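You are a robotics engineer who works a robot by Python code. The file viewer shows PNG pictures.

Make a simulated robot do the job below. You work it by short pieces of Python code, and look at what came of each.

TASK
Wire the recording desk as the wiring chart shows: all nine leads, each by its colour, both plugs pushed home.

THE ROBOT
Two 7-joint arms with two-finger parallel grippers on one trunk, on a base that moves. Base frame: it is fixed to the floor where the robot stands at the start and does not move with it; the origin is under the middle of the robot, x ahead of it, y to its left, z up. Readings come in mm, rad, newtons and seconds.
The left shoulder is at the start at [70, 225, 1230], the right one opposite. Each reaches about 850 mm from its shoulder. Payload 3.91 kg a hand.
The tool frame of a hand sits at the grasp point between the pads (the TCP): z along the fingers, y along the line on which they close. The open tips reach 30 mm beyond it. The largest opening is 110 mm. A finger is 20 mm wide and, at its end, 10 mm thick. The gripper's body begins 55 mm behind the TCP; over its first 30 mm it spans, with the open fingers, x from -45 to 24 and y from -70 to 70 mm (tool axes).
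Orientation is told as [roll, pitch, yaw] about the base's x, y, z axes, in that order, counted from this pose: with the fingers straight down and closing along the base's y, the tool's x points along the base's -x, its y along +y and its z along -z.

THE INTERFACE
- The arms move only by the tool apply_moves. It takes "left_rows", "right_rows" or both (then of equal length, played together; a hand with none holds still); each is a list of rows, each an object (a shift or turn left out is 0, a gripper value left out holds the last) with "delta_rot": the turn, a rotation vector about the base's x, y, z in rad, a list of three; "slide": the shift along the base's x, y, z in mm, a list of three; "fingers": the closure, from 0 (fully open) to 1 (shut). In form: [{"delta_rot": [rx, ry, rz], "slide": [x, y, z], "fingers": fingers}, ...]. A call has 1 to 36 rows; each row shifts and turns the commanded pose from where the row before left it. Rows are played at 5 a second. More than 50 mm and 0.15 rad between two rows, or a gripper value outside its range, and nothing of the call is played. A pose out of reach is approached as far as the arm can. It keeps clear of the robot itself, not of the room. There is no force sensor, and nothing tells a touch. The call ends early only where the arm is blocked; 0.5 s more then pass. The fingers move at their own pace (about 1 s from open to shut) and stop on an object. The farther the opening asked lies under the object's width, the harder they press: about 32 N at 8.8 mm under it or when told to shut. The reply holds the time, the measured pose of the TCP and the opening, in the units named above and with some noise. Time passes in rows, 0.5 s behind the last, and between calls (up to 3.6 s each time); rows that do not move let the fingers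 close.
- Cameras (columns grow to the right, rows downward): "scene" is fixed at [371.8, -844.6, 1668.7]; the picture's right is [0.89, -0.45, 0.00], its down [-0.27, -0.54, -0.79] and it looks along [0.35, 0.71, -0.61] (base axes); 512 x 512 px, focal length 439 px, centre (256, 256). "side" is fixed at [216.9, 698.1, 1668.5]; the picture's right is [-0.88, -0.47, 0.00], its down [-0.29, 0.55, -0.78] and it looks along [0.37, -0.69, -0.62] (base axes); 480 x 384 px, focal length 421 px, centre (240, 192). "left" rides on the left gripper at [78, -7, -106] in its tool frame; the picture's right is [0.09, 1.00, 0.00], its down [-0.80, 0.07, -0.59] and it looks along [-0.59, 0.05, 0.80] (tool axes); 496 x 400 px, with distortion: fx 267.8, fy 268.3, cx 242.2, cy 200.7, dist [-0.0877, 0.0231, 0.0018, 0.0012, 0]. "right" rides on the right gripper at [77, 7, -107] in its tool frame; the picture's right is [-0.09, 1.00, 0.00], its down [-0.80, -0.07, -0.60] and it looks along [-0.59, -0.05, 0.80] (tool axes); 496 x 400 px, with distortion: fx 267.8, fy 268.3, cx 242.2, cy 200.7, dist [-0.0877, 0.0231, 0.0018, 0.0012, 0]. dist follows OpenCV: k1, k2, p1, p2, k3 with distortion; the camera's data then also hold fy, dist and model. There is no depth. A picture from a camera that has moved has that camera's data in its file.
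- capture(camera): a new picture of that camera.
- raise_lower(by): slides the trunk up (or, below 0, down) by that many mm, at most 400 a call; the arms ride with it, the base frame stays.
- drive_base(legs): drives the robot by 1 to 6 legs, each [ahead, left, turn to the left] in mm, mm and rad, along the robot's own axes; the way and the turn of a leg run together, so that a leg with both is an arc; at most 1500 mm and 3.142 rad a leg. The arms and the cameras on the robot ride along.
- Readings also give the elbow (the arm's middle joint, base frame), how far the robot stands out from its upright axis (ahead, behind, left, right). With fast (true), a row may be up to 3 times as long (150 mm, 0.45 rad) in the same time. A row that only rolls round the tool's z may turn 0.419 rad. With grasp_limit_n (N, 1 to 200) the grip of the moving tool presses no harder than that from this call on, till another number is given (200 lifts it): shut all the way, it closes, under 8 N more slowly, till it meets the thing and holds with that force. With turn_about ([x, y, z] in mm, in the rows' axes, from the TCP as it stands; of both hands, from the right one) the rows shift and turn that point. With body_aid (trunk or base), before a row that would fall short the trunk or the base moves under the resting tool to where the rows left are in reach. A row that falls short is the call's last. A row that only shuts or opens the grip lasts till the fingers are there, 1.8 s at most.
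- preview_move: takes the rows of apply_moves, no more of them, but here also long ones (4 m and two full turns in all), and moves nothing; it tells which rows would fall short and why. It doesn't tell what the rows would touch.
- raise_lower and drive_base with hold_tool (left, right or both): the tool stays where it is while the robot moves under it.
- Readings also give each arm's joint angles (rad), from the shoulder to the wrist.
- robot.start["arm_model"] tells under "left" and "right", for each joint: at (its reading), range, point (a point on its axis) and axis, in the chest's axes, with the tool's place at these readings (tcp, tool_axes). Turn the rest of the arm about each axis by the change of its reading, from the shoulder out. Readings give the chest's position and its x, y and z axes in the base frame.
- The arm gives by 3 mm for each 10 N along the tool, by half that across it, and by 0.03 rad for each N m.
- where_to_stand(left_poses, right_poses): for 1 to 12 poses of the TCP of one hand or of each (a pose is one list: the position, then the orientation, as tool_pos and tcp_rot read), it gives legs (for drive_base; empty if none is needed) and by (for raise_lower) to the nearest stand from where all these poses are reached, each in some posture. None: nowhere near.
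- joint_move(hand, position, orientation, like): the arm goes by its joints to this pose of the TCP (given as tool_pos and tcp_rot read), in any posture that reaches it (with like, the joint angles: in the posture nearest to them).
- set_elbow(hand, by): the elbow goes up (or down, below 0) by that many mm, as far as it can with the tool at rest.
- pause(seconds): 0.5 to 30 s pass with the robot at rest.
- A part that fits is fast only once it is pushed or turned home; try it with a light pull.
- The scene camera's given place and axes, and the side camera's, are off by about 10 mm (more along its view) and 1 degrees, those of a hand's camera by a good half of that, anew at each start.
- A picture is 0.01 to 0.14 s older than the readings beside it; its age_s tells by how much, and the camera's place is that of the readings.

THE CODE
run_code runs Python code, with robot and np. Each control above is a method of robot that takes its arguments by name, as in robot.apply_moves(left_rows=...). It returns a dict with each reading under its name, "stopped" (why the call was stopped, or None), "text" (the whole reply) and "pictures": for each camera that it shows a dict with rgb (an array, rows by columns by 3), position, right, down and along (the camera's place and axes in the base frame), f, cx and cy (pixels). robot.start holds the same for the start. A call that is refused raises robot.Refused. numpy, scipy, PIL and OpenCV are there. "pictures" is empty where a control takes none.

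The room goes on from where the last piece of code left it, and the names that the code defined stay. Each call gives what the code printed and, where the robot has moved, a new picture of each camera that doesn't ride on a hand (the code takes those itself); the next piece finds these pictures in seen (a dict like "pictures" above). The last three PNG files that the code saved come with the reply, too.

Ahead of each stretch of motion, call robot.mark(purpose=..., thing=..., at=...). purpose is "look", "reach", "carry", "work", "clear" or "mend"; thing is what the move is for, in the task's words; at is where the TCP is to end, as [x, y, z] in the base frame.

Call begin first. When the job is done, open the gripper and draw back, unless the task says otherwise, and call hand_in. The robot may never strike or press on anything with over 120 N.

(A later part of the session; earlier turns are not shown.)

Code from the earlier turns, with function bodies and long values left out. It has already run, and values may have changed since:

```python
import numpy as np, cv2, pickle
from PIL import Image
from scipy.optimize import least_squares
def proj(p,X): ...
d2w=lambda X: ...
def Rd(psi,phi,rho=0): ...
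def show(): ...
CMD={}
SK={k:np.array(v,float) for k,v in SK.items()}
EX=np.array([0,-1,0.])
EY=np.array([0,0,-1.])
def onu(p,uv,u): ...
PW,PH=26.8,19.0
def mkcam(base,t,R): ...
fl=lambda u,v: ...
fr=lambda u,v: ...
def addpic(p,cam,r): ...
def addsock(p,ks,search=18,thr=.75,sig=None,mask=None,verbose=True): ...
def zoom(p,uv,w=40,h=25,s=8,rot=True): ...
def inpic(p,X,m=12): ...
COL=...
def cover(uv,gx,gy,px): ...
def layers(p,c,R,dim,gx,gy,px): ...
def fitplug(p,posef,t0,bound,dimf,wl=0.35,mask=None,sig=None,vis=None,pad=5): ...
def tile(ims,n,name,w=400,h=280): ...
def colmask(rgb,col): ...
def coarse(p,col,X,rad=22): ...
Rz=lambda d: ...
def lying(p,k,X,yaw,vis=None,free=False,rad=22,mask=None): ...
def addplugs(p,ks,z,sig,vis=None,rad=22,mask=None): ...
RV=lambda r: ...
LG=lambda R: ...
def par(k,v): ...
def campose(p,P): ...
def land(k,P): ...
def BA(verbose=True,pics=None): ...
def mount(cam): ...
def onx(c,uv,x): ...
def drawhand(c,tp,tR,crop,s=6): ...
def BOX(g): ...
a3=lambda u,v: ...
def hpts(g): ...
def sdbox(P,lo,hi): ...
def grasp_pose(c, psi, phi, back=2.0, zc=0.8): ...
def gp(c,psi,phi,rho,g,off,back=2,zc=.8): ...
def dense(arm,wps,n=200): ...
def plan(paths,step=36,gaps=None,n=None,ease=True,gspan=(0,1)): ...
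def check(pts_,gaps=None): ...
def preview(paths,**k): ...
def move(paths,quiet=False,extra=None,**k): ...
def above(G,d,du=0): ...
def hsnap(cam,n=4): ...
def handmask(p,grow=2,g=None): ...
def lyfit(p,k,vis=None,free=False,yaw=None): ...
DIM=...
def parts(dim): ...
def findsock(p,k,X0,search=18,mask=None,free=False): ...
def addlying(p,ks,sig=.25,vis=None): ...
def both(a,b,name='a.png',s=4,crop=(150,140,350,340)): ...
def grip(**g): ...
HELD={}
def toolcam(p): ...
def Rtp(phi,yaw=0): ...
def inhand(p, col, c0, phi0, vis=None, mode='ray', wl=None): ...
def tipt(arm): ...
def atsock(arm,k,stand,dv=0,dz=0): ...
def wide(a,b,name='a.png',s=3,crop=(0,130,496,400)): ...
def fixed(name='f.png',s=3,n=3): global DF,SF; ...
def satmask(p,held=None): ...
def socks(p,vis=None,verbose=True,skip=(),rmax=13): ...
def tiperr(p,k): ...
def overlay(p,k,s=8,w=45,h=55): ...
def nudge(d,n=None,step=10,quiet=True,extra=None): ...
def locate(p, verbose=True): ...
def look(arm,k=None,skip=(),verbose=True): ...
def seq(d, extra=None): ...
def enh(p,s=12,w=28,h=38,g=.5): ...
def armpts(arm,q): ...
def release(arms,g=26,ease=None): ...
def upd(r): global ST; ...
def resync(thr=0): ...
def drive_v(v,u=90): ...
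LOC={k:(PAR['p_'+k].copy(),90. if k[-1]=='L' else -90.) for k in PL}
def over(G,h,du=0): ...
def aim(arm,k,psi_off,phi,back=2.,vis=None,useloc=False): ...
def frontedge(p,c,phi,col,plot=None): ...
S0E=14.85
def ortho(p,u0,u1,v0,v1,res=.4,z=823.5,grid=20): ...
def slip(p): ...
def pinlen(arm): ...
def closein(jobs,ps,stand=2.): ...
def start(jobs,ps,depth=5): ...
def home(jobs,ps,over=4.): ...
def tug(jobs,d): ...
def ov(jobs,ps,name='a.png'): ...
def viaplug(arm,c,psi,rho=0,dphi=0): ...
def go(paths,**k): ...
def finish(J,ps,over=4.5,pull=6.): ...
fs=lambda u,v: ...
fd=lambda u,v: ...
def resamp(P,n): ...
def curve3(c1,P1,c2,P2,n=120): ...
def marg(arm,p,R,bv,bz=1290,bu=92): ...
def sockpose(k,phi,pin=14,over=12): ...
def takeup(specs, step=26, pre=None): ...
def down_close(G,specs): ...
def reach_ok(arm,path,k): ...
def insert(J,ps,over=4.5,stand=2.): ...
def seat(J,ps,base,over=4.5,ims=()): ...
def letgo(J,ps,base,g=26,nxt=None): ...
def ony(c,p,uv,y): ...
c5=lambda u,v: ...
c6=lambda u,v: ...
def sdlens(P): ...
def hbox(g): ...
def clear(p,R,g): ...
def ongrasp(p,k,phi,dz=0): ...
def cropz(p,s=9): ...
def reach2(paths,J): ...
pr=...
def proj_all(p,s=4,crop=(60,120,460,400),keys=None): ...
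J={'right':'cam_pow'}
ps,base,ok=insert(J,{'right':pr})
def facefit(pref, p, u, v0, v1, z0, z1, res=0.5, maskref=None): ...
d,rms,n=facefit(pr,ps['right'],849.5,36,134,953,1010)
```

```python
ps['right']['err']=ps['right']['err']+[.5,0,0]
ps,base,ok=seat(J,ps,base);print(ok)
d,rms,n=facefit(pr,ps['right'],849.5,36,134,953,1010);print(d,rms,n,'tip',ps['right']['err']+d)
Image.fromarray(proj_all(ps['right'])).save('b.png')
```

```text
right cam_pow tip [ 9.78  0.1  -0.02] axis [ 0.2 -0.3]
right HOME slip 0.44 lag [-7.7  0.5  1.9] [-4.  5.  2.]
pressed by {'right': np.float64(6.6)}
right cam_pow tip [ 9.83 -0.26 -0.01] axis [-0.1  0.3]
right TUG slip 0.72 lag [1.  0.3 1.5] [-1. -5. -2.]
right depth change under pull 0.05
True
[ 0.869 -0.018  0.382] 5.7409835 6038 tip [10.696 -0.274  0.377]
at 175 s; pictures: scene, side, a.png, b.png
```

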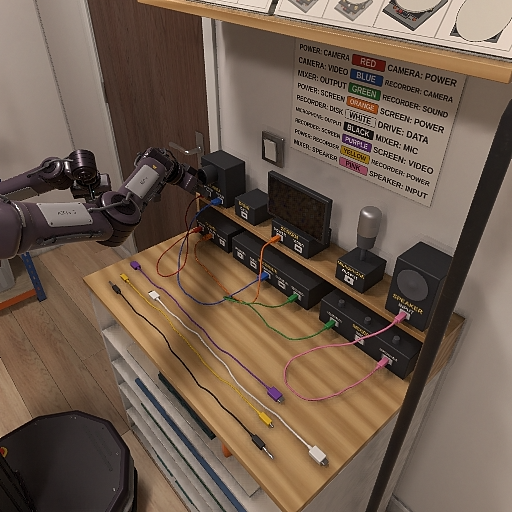

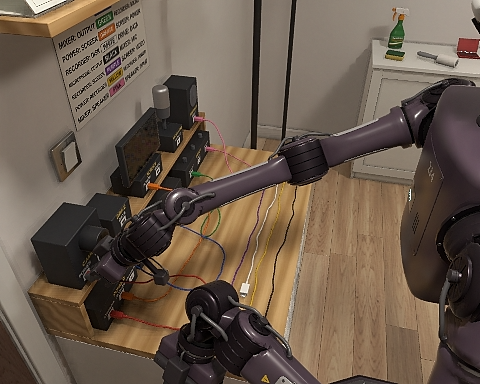

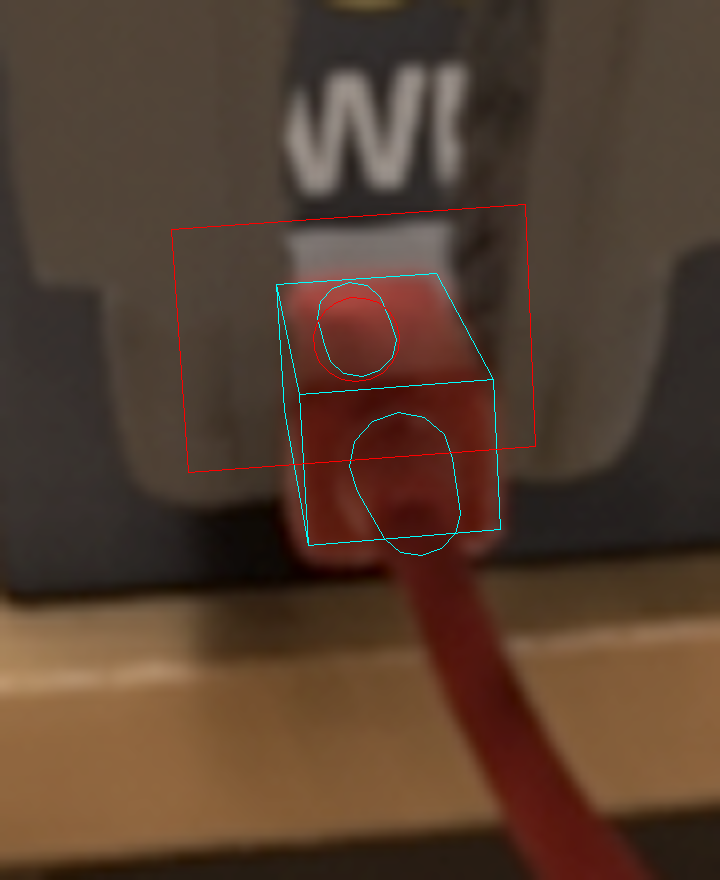

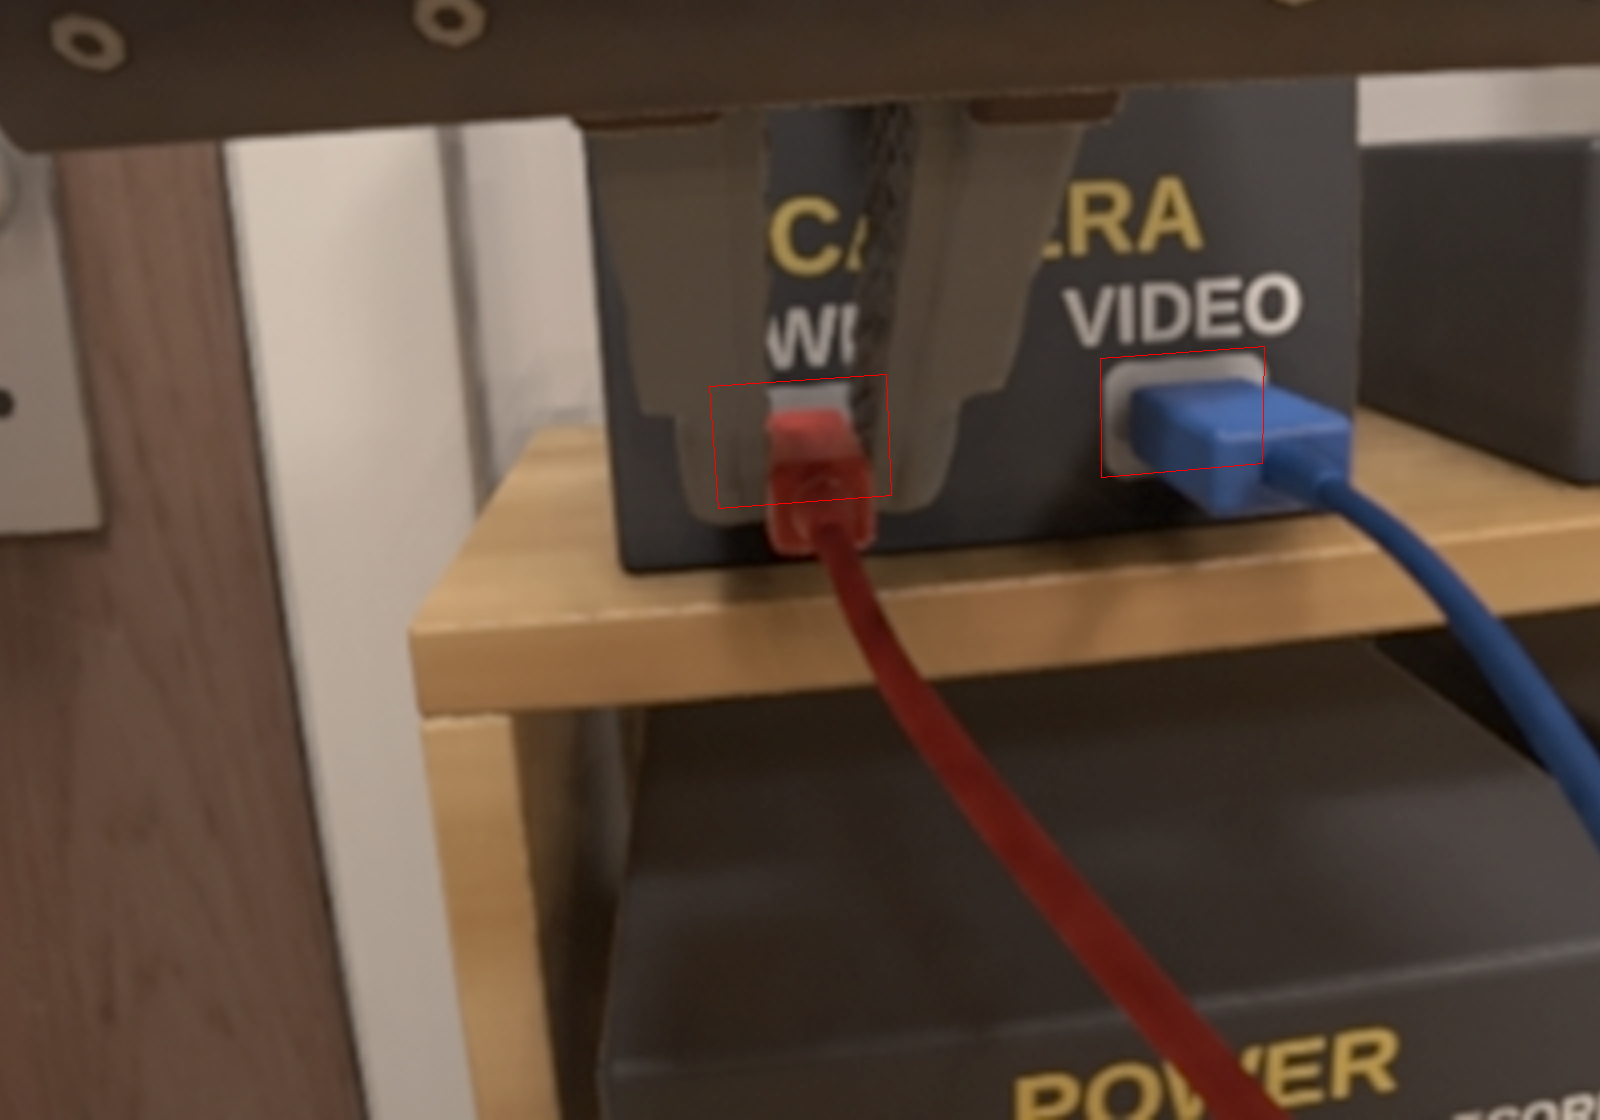

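```python
for bz in (1290,1320,1350,1380):
    gl=grasp_pose(LOC['purpleL'][0],90,26,2,0);gr=grasp_pose(LOC['purpleR'][0],-90,36,3,0)
    print(bz,'purple',[marg('left',*q,-190,bz) for q in (gl,over(gl,55))],[marg('right',*q,-190,bz) for q in (gr,over(gr,55))],
      'sock',[(bv,marg('right',*sockpose('r4',36),bv,bz),marg('left',*sockpose('scr_vid',26),bv,bz)) for bv in (-190,-230,-270,-300)])
    gl=grasp_pose(LOC['yellowL'][0],90,26,2,0);gr=grasp_pose(LOC['yellowR'][0],-90,26,2,0)
    print(bz,'yellow',[marg('left',*q,-220,bz) for q in (gl,over(gl,55))],[marg('right',*q,-220,bz) for q in (gr,over(gr,55))],
      'sock',[(bv,marg('right',*sockpose('r1',26),bv,bz),marg('left',*sockpose('p3',36),bv,bz),marg('left',*sockpose('p3',26),bv,bz)) for bv in (-100,-70,-40)])
    gl=grasp_pose(LOC['blackL'][0],90,26,2,0);gr=grasp_pose(LOC['blackR'][0],-90,26,2,0)
    print(bz,'black',[marg('left',*q,-250,bz) for q in (gl,over(gl,55))],[marg('right',*q,-250,bz) for q in (gr,over(gr,55))],
      'sock',[(bv,marg('right',*sockpose('m2',36,29),bv,bz),marg('left',*sockpose('mic',26,29),bv,bz)) for bv in (-450,-490)])
```

```text
1290 purple [0.21, 0.08] [0.16, 0.03] sock [(-190, 0.59, None), (-230, 0.48, None), (-270, 0.36, 0.19), (-300, 0.25, 0.27)]
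1290 yellow [0.19, 0.05] [0.19, 0.05] sock [(-100, 0.17, 0.66, 0.51), (-70, 0.28, 0.6, 0.46), (-40, 0.37, 0.54, 0.39)]
1290 black [0.19, 0.05] [0.19, 0.05] sock [(-450, 0.6, 0.22), (-490, 0.52, 0.31)]
1320 purple [0.29, 0.15] [0.23, 0.1] sock [(-190, 0.55, None), (-230, 0.44, None), (-270, 0.29, 0.16), (-300, 0.16, 0.26)]
1320 yellow [0.27, 0.13] [0.27, 0.13] sock [(-100, None, 0.63, 0.48), (-70, 0.21, 0.58, 0.43), (-40, 0.31, 0.51, 0.35)]
1320 black [0.27, 0.13] [0.27, 0.13] sock [(-450, 0.58, 0.2), (-490, 0.47, 0.31)]
1350 purple [0.37, 0.23] [0.3, 0.17] sock [(-190, 0.5, None), (-230, 0.36, None), (-270, 0.19, 0.09), (-300, None, 0.23)]
1350 yellow [0.34, 0.2] [0.34, 0.21] sock [(-100, None, 0.6, 0.42), (-70, None, 0.53, 0.36), (-40, 0.21, 0.44, 0.26)]
1350 black [0.34, 0.21] [0.34, 0.2] sock [(-450, 0.52, 0.15), (-490, 0.4, 0.29)]
1380 purple [0.45, 0.3] [0.38, 0.24] sock [(-190, 0.4, None), (-230, 0.21, None), (-270, None, None), (-300, None, 0.16)]
1380 yellow [0.42, 0.28] [0.42, 0.28] sock [(-100, None, 0.52, 0.31), (-70, None, 0.43, None), (-40, None, 0.33, None)]
1380 black [0.42, 0.28] [0.42, 0.28] sock [(-450, 0.43, None), (-490, 0.27, 0.24)]
at 175 s; pictures: none, as the robot has not moved
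```

```python
parkR=(np.array([572.,-250,935]),Rd(-64,38));print(marg('right',*parkR,30))
letgo(J,ps,base,24,parkR[0])
if go({'right':[above(CMD['right'],45),(np.array([720.,60,1040]),Rd(-8,45)),(np.array([635.,-120,1000]),Rd(-38,42)),parkR]},gaps={'right':31},gspan=(.3,1)):
    robot.mark(purpose='reach',thing='purple lead',at=d2w(grasp_pose(LOC['purpleR'][0],-90,36,3,0)[0]).tolist())
    upd(robot.raise_lower(by=30));resync();drive_v(-190);show();fixed()
```

```text
0.19
right gap 23.7
right 18 fing (4.7, 'camera') body (4.9, 'lens') tipz 83.6 bodyz 139.2
right rows 18 at [ 572.8 -248.3  935.8] err [0.8 1.7 0.8] [-7. -2.  4.] gap 30.7 q [ 0.2   0.54 -0.46  1.9  -0.4  -1.84  1.92] t 180.5
base (array([  91.688, -192.363]), 0.248)
left [568.2 101.  994.6] [64.85 31.97 -0.05] gap 30.8 q [ 0.12  0.52 -0.32  2.   -0.08 -1.88  1.53] elb [ 216.  177. 1060.]
right [ 573.8 -471.7  965.2] [-63.92  38.33   0.  ] gap 30.7 q [ 0.19  0.53 -0.45  1.9  -0.43 -1.84  1.94] elb [ 231. -562. 1067.]
t 183.8 chest [  95. -193. 1320.]
at 184 s; pictures: scene, side, f.png
```

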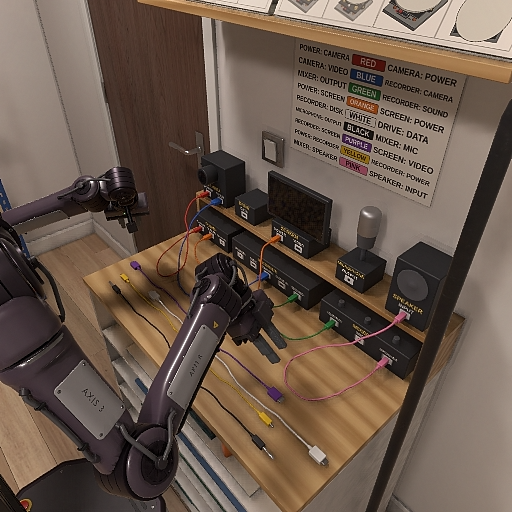

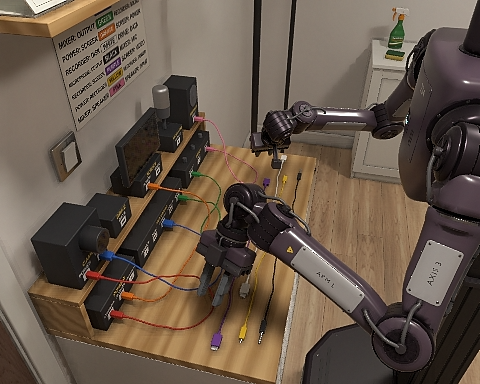

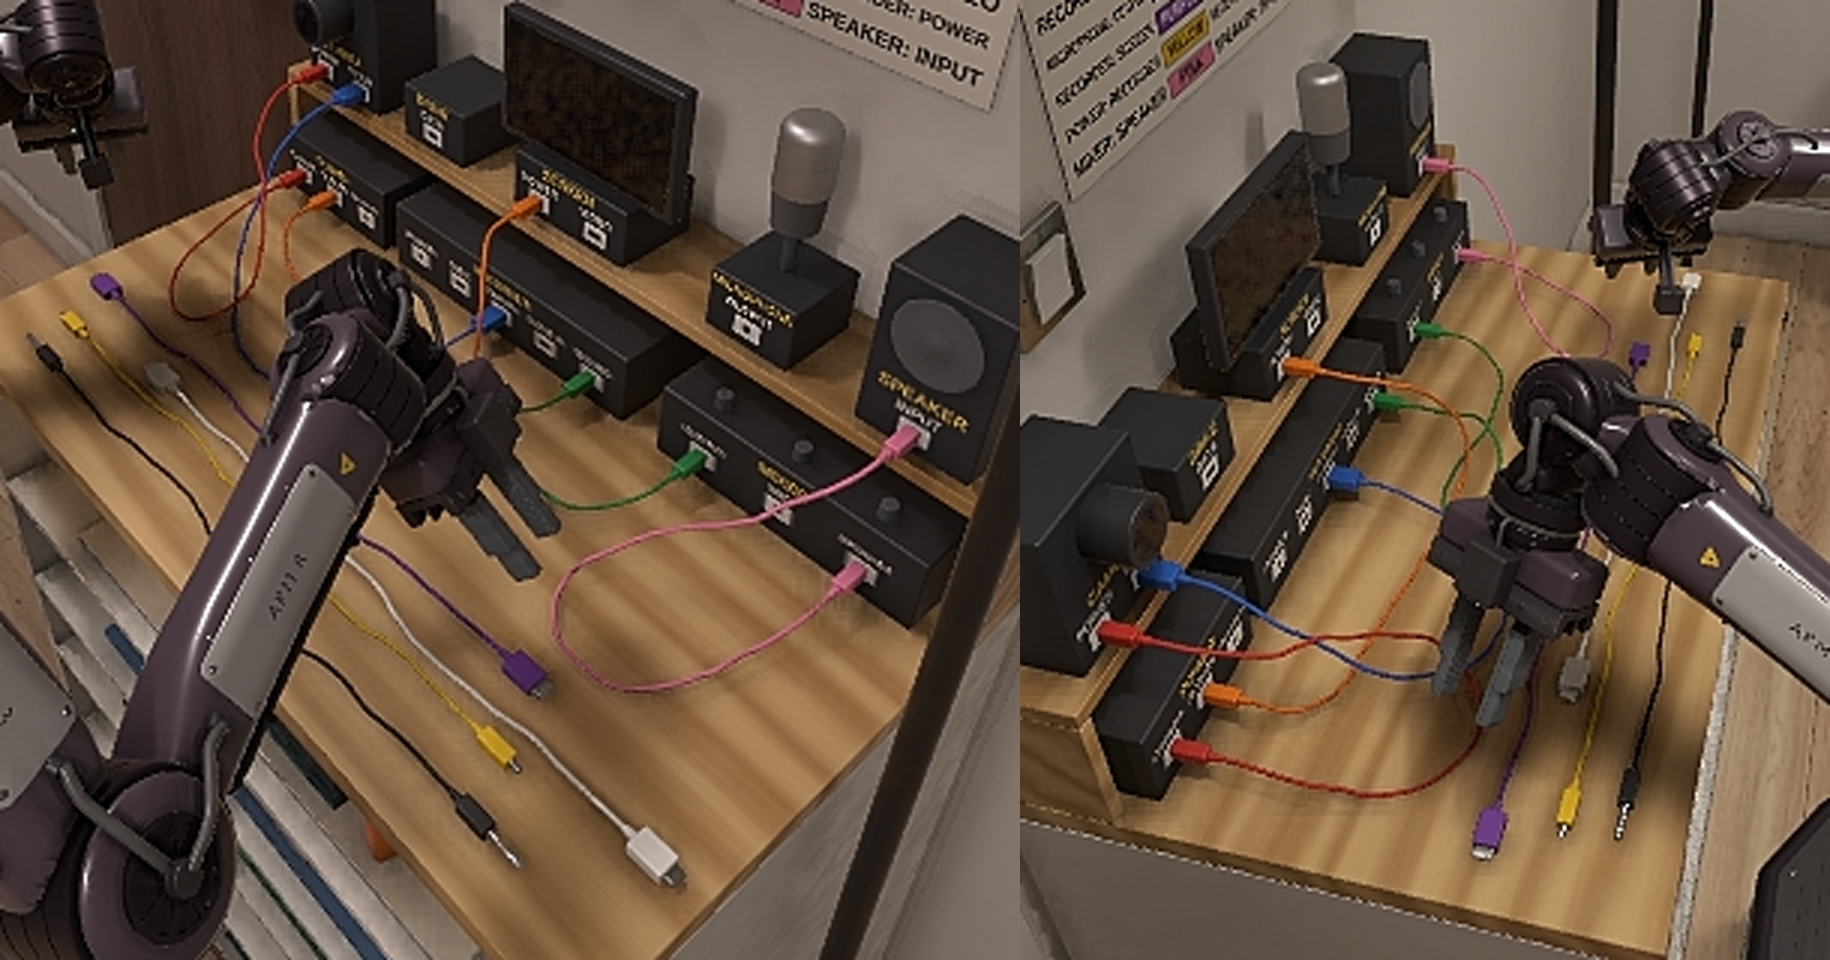

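```python
SP={'left':('purpleL',90,26,30,2),'right':('purpleR',-90,36,29,3)}
G=takeup(SP)
```

```text
left 9 fing (213.1, 'lens') body (191.1, 'lens') tipz 15.0 bodyz 85.3
right 9 fing (213.0, 'lowdev') body (189.6, 'lowdev') tipz 15.0 bodyz 75.5
left rows 9 at [561.8 105.1 867.9] err [-0.8  2.8 -0. ] [-4. -4.  2.] gap 30.8 q [ 0.14  0.42 -0.4   1.63  0.11 -1.75  1.82] t 186.7
right rows 9 at [ 568.8 -479.1  867.2] err [ 1.5 -0.1  0.5] [-2.  2.  1.] gap 28.8 q [ 0.28  0.44 -0.57  1.52 -0.22 -1.83  2.21] t 186.7
left 
left vis-cmd [-0.5  3.1 -0.1] [-3. -3.  2.] read-cmd [-0.5  3.1 -0.1] sd [0.7 0.7 0.7] cost 0.0 n 0
purpleL moved [-0.6  0.1  0. ] yaw [90.] rms 7.1
left down by [ -0.1  -3.  -14.9]
right 
right vis-cmd [1.  0.2 0.4] [-2.  1. -0.] read-cmd [1.  0.2 0.4] sd [0.7 0.7 0.7] cost 0.0 n 0
purpleR moved [-0.5  1.   0. ] yaw [-88.7] rms 4.3
right down by [ -1.5   0.8 -15.4]
at 187 s; pictures: scene, side, a.png
```

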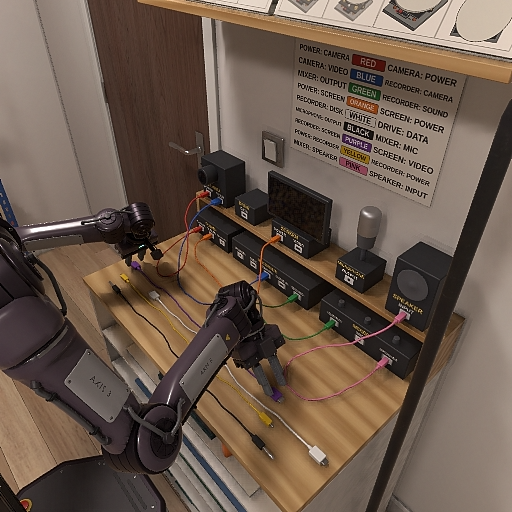

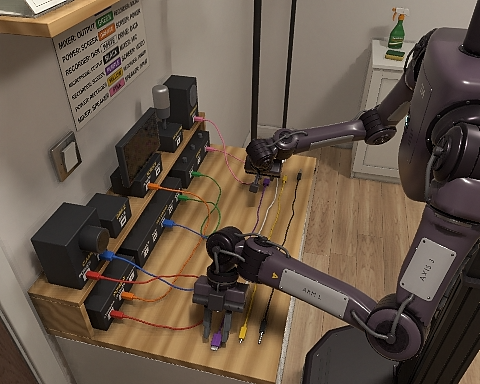

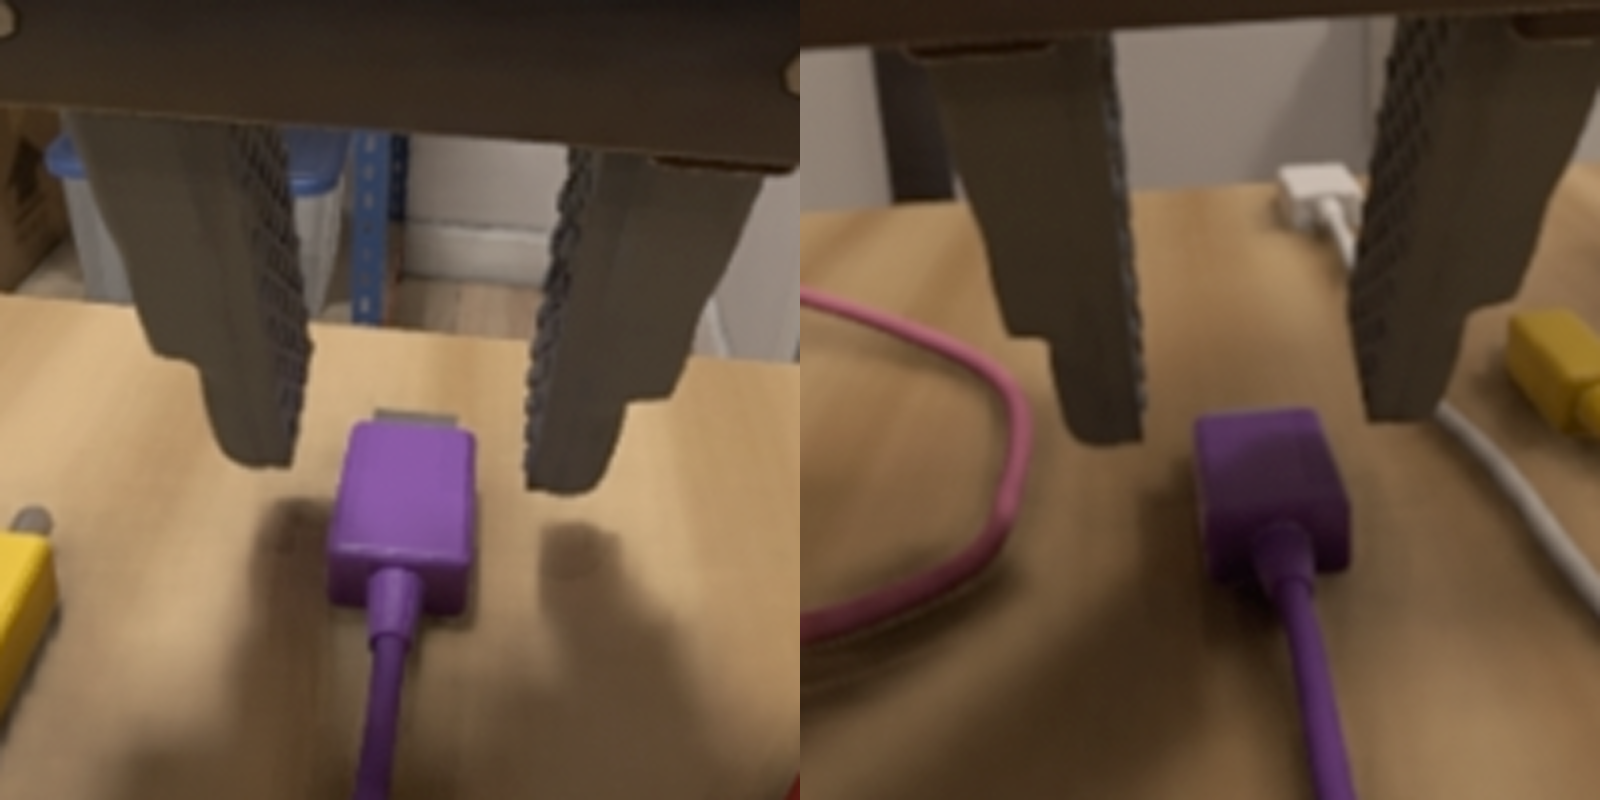

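```python
G['right']=(G['right'][0]+[0,0,-.4],G['right'][1]);G['left']=(G['left'][0]+[0,-1,0],G['left'][1])
down_close(G,SP)
```

```text
left rows 3 at [560.9 101.  853.4] err [-1.5  2.7  0.3] [-4. -4.  2.] gap 30.8 q [ 0.14  0.42 -0.43  1.59  0.12 -1.72  1.83] t 187.7
right rows 3 at [ 566.7 -477.5  852.6] err [0.8 0.7 1.6] [-2.  2. -3.] gap 28.8 q [ 0.28  0.44 -0.6   1.49 -0.2  -1.79  2.23] t 187.7
left plug in tool [-1.9 -0.8 31.2] moved [-0.1  1.1] tipz 0.8
right plug in tool [ 0.   1.4 31.6] moved [ 0.9 -2.9] tipz 0.4
left gap 18.8 err [-1.6  2.5  0.1] t 188.7
right gap 18.6 err [1.3 0.4 2. ] t 188.7
left purpleL centre in tool [-3.56  0.05 31.32] shift (axis,up) [2.44 0.47]
right purpleR centre in tool [ 1.84 -0.25 29.66] shift (axis,up) [0.17 0.05]
at 189 s; pictures: scene, side, a.png
```

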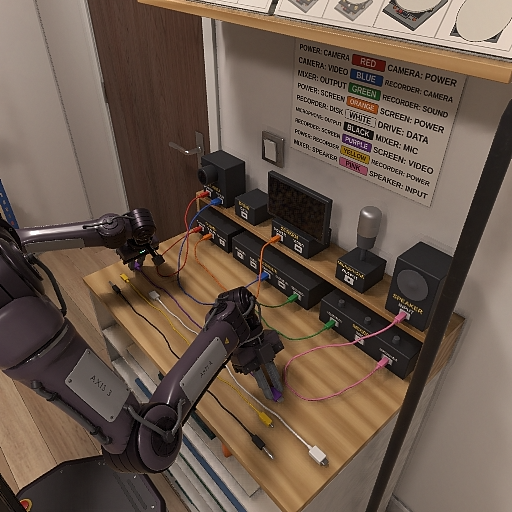

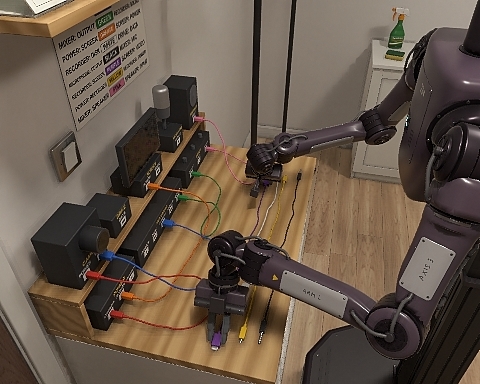

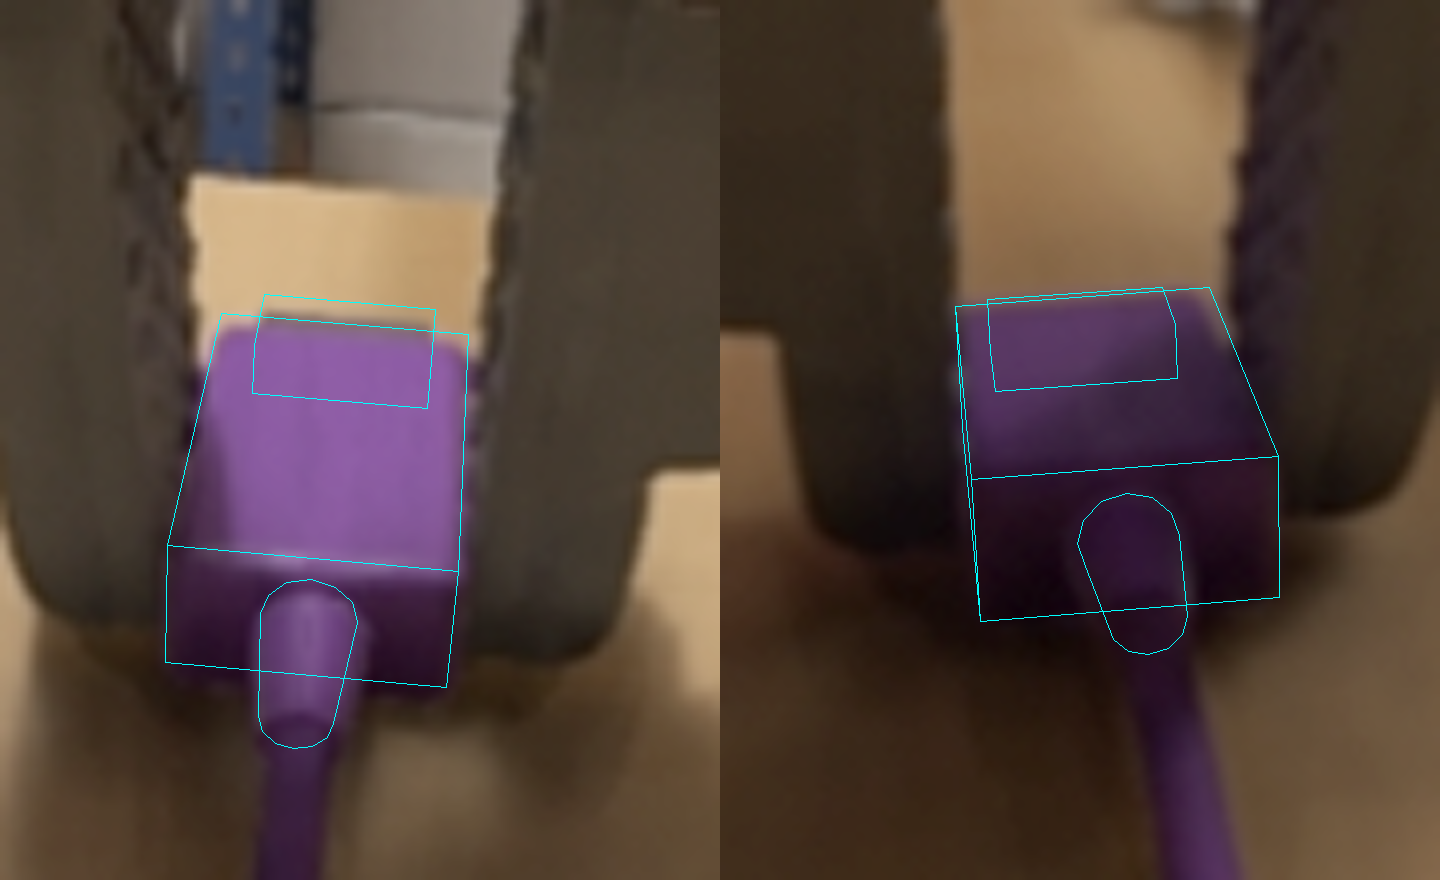

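```python
print(S0E)
def refit(p,free=False,bound=(3,1.5)):
    arm=p['cam'];h=HELD[arm];R=Rtp(h['phi']);c0=h['c'].copy();dim=DIM[COL[h['col']]];tc=toolcam(p);tc['rgb']=p['rgb'];tc['cam']=arm
    return tc,R,c0,dim
h=HELD['left'];p=h['ref'];R=Rtp(26);cprior=h['c']-R@np.array([2.44,0,.47])
ims=[]
for dx in (0,.7):
    h['c']=cprior+R@np.array([dx,0,0]);ims.append(overlay(p,'r3'))
Image.fromarray(np.hstack(ims)).save('a.png')
```

```text
14.85
at 189 s; pictures: a.png
```

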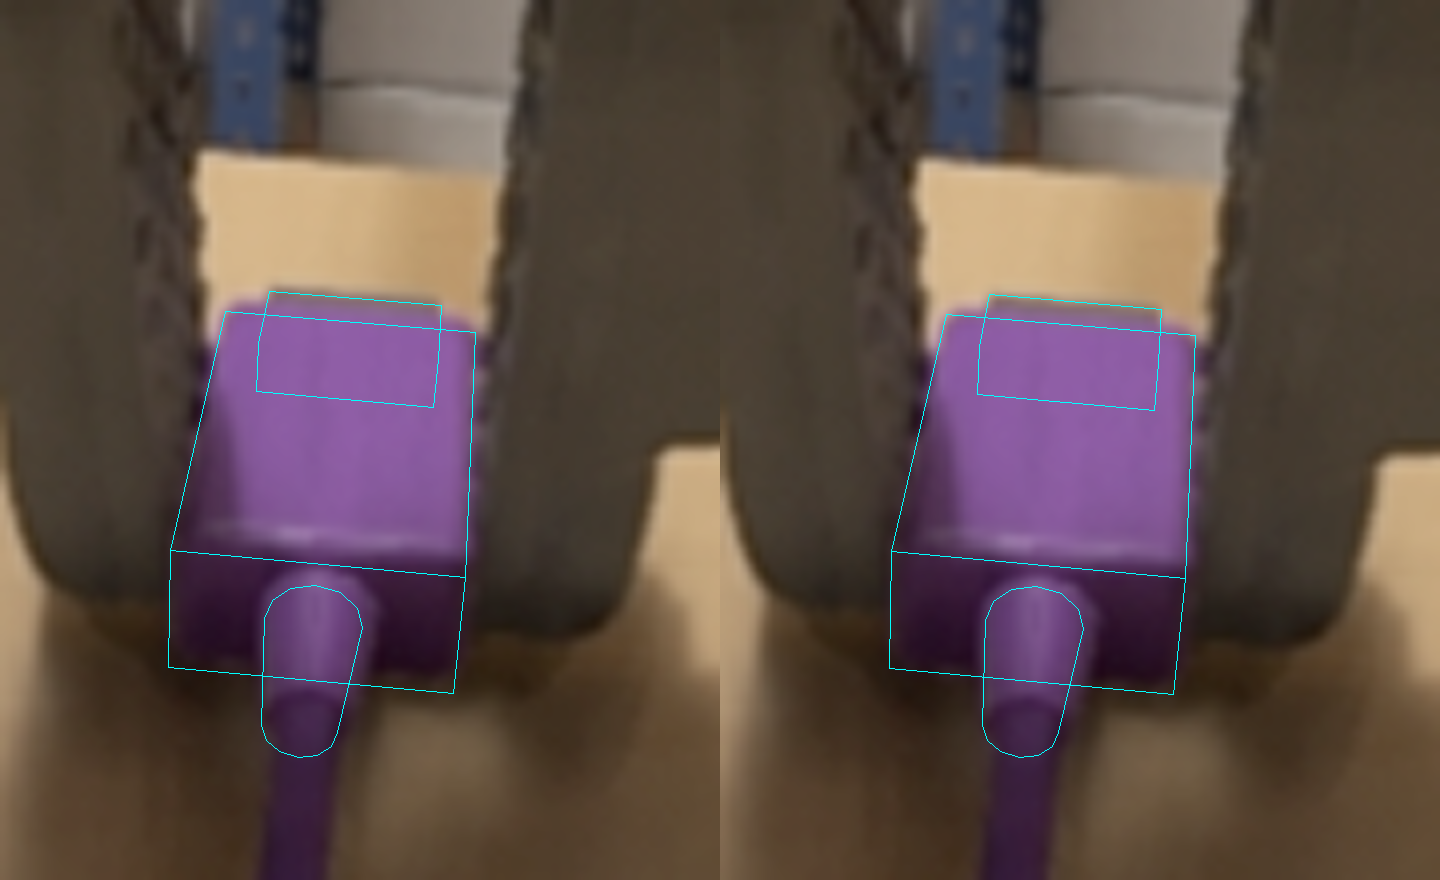

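```python
h['c']=cprior+R@np.array([1.15,0,.12])
print([(bv,[marg('left',*q,bv,1320) for q in (grasp_pose(LOC['yellowL'][0],90,36,2,0),over(grasp_pose(LOC['yellowL'][0],90,36,2,0),55))],[marg('right',*q,bv,1320) for q in (grasp_pose(LOC['yellowR'][0],-90,26,2,0),over(grasp_pose(LOC['yellowR'][0],-90,26,2,0),55))]) for bv in (-220,-260,-285)])
print([(bv,marg('right',*atsock('right','r4',-20),bv,1320),marg('left',*atsock('left','scr_vid',-20),bv,1320)) for bv in (-270,-285,-295)])
robot.mark(purpose='carry',thing='purple lead',at=d2w(atsock('right','r4',9)[0]).tolist())
paths={'left':[viaplug('left',(564,110,860),86),viaplug('left',(590,105,945),62,0,4)],
       'right':[viaplug('right',(568,-487,860),-85),viaplug('right',(600,-468,945),-58)]}
if go(paths):
    drive_v(-283);show();fixed()
    pl=look('left');pr=look('right');print(slip(pl),slip(pr))
    Image.fromarray(np.hstack([overlay(pl,'r3'),overlay(pr,'r3')])).save('a.png')
```

```text
[(-220, [0.19, 0.06], [0.27, 0.13]), (-260, [0.25, 0.12], [0.22, 0.08]), (-285, [0.29, 0.16], [0.2, 0.06])]
[(-270, 0.3, 0.18), (-285, 0.24, 0.23), (-295, 0.19, 0.25)]
left 7 fing (209.4, 'lens') body (181.3, 'lens') tipz 0.1 bodyz 70.4
right 7 fing (200.1, 'lowdev') body (191.2, 'lowdev') tipz -0.8 bodyz 59.8
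left rows 7 at [582.   93.3 972.5] err [0.2 3.7 1.7] [-2. -0. -0.] gap 18.8 q [ 0.14  0.49 -0.34  1.92 -0.05 -1.8   1.48] t 190.6
right rows 7 at [ 594.2 -453.2  969.5] err [ 2.5  1.1 -0.6] [-4. -1.  0.] gap 18.6 q [ 0.23  0.48 -0.43  1.87 -0.46 -1.8   1.84] t 190.6
base (array([  89.682, -279.61 ]), 0.253)
left [578.5   5.  971.4] [62.33 30.02 -0.05] gap 18.8 q [ 0.14  0.49 -0.35  1.92 -0.05 -1.8   1.48] elb [ 216.   75. 1060.]
right [ 593.8 -541.8  969.8] [-57.94  36.1   -0.14] gap 18.6 q [ 0.23  0.48 -0.43  1.87 -0.46 -1.8   1.84] elb [ 239. -638. 1063.]
t 192.2 chest [  94. -283. 1320.]
left p3(0.3,0.1 r6 v1.0)
left vis-cmd [ 0.2  1.5 -0.3] [-1.  1.  0.] read-cmd [ 0.2  1.7 -0.3] sd [0.6  0.4  0.48] cost 0.1 n 1
right m2(-2.4,-0.6 r5 v1.0)
right vis-cmd [0.  2.9 0.2] [-0. -1.  2.] read-cmd [-0.6  1.3  0.1] sd [0.61 0.38 0.46] cost 7.8 n 1
1.93 -0.35
at 192 s; pictures: scene, side, f.png, a.png
```

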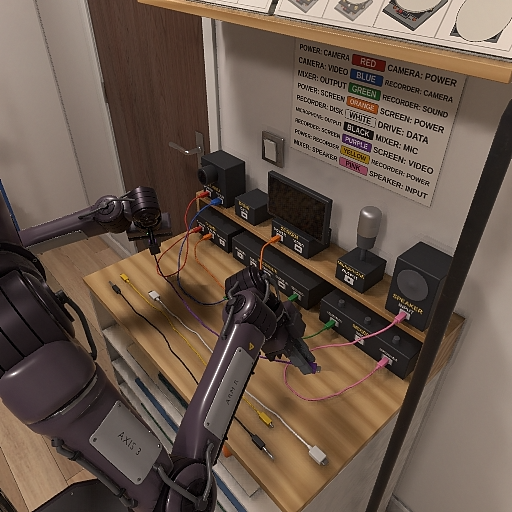

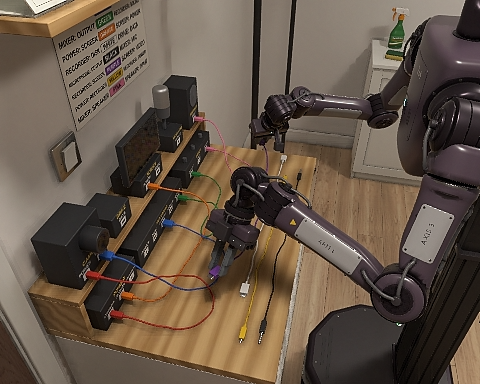

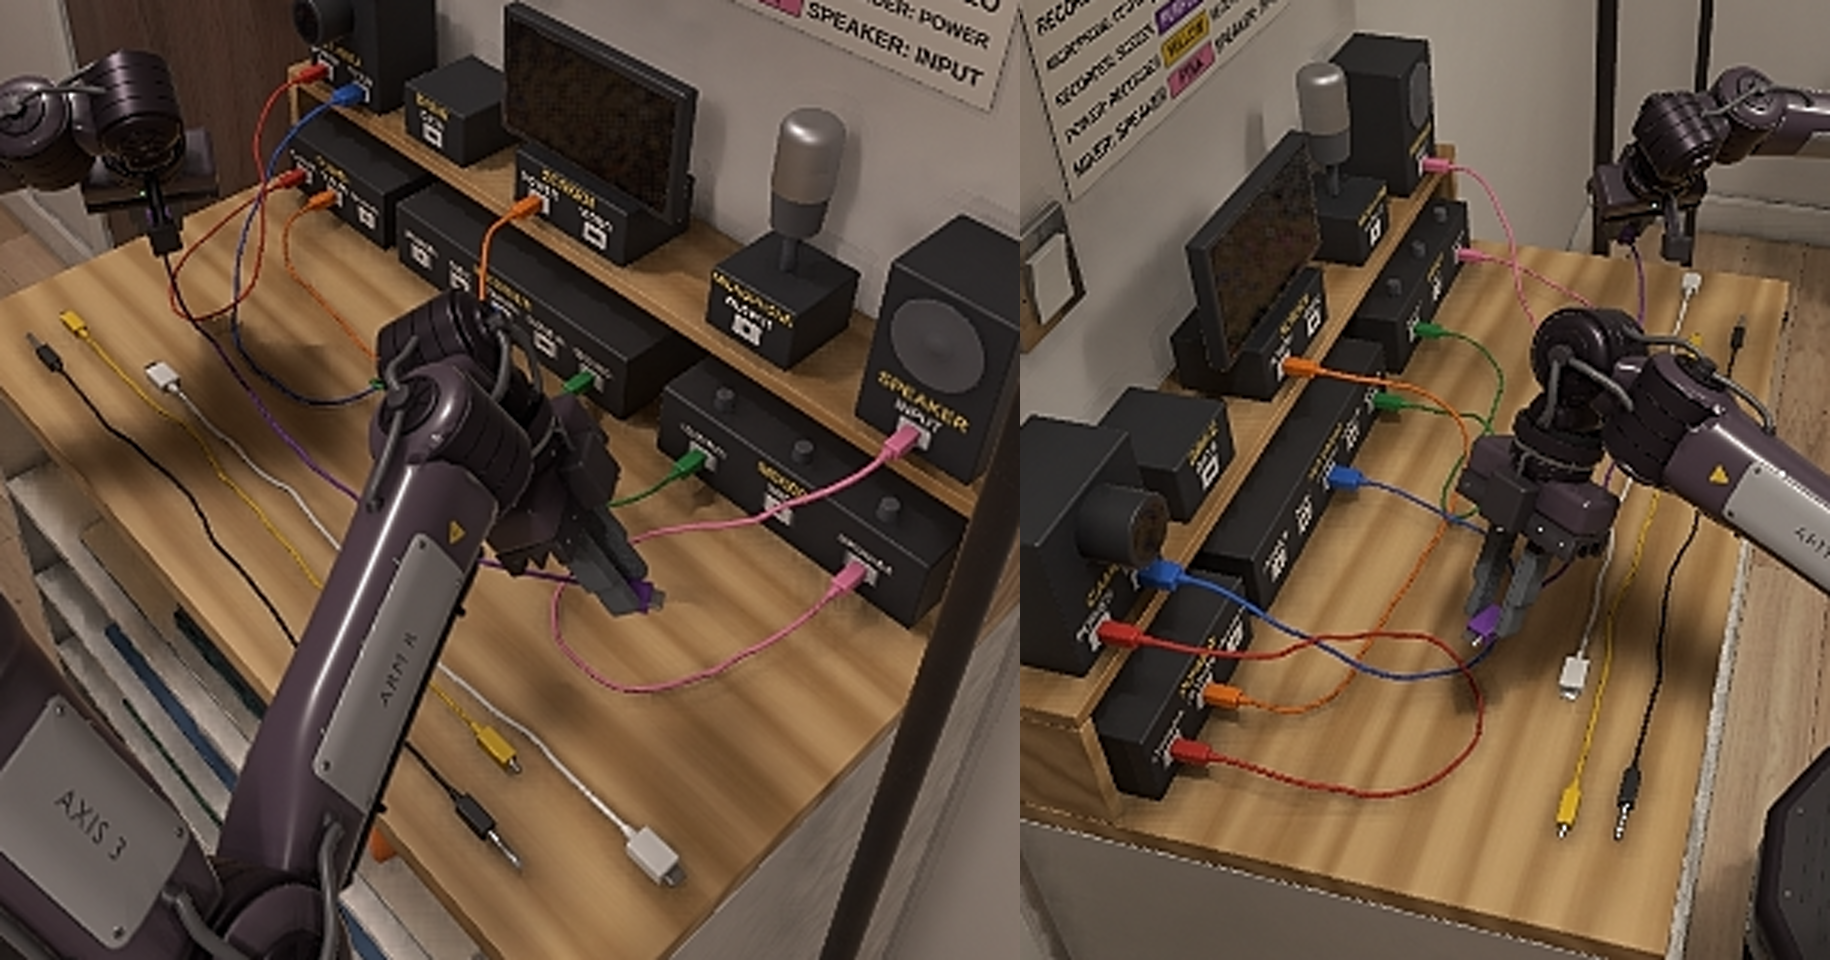

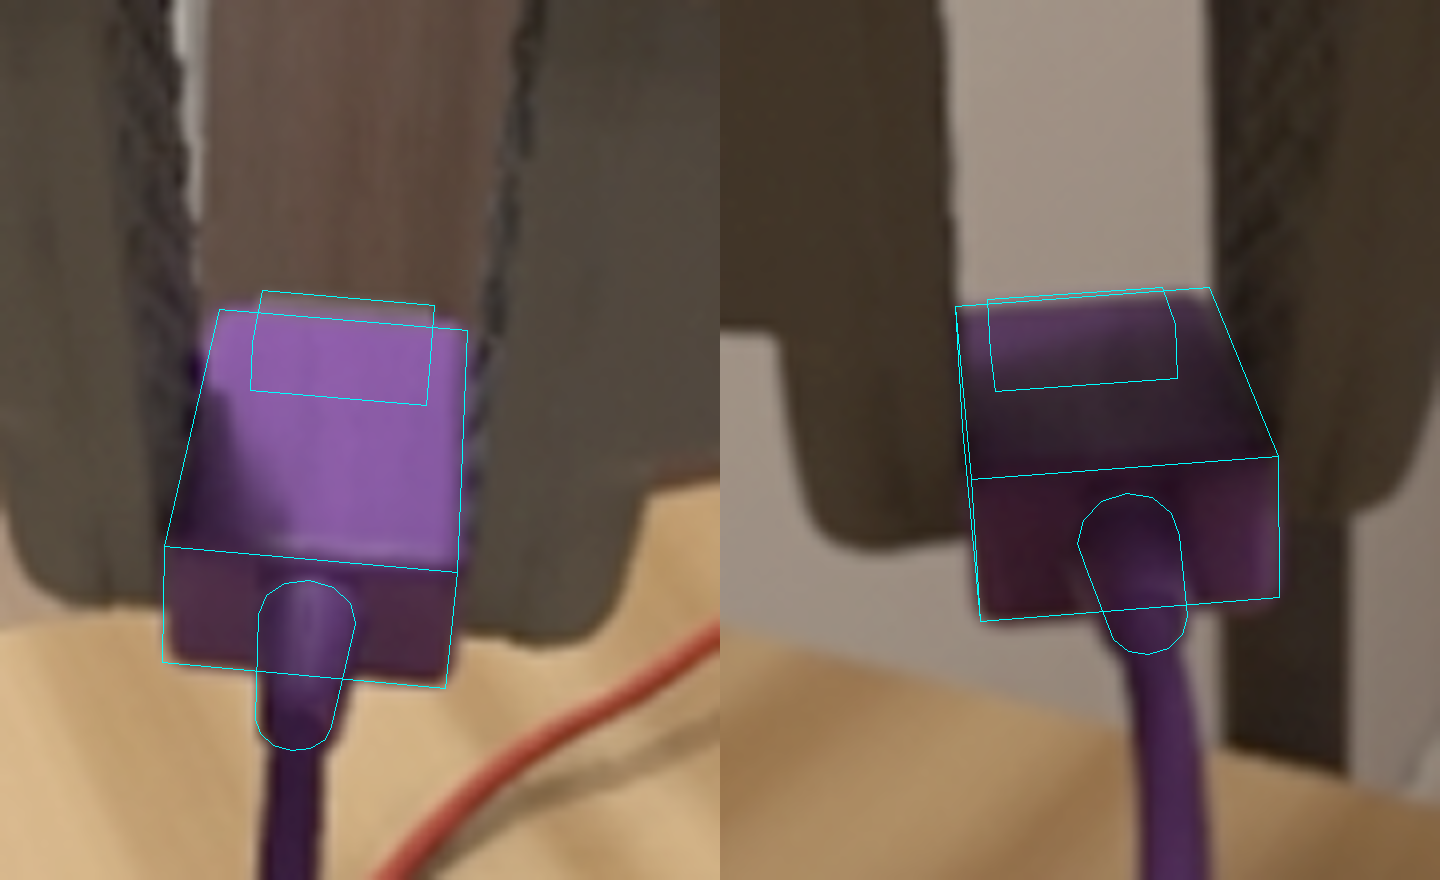

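```python
paths={'right':[viaplug('right',(690,-430,925),-30),viaplug('right',(748,-325,885),-6),viaplug('right',(760,-272,856),0),atsock('right','r4',19),atsock('right','r4',9)],
       'left':[viaplug('left',(630,140,975),58,0,4)]}
if reach2(paths,{'right':'r4'}) and go(paths):
    pr=look('right','r4');print(slip(pr));Image.fromarray(overlay(pr,'r4')).save('a.png');Image.fromarray(proj_all(pr,3,(0,100,496,400))).save('b.png');fixed()
```

```text
right 13 fing (23.5, 'lowdev') body (72.8, 'lowdev') tipz 23.6 bodyz 84.1
left 13 fing (167.3, 'lens') body (144.4, 'lens') tipz 118.8 bodyz 185.4
right rows 13 at [ 763.3 -256.8  878. ] err [-1.4  2.5  2.7] [-2. -2.  1.] gap 18.6 q [ 0.89  0.   -1.14  0.81 -0.37 -0.88  1.42] t 196.1
left rows 13 at [ 620.5  126.5 1000.8] err [-0.3  1.3  0. ] [ 3. -1. -2.] gap 18.8 q [ 0.16  0.43  0.03  1.8  -0.13 -1.67  1.1 ] t 196.1
right r2(-0.0,0.2 r7 v1.0) r4(-0.9,0.2 r4 v0.2 REJ)
right vis-cmd [-1.3  2.8  2.2] [-3. -3.  1.] read-cmd [-1.2  2.8  2.3] sd [0.58 0.38 0.3 ] cost 0.1 n 1
right r4 tip [-10.24   2.76   2.26] axis [0.1 0.2]
2.25
at 196 s; pictures: scene, side, a.png, b.png, f.png
```

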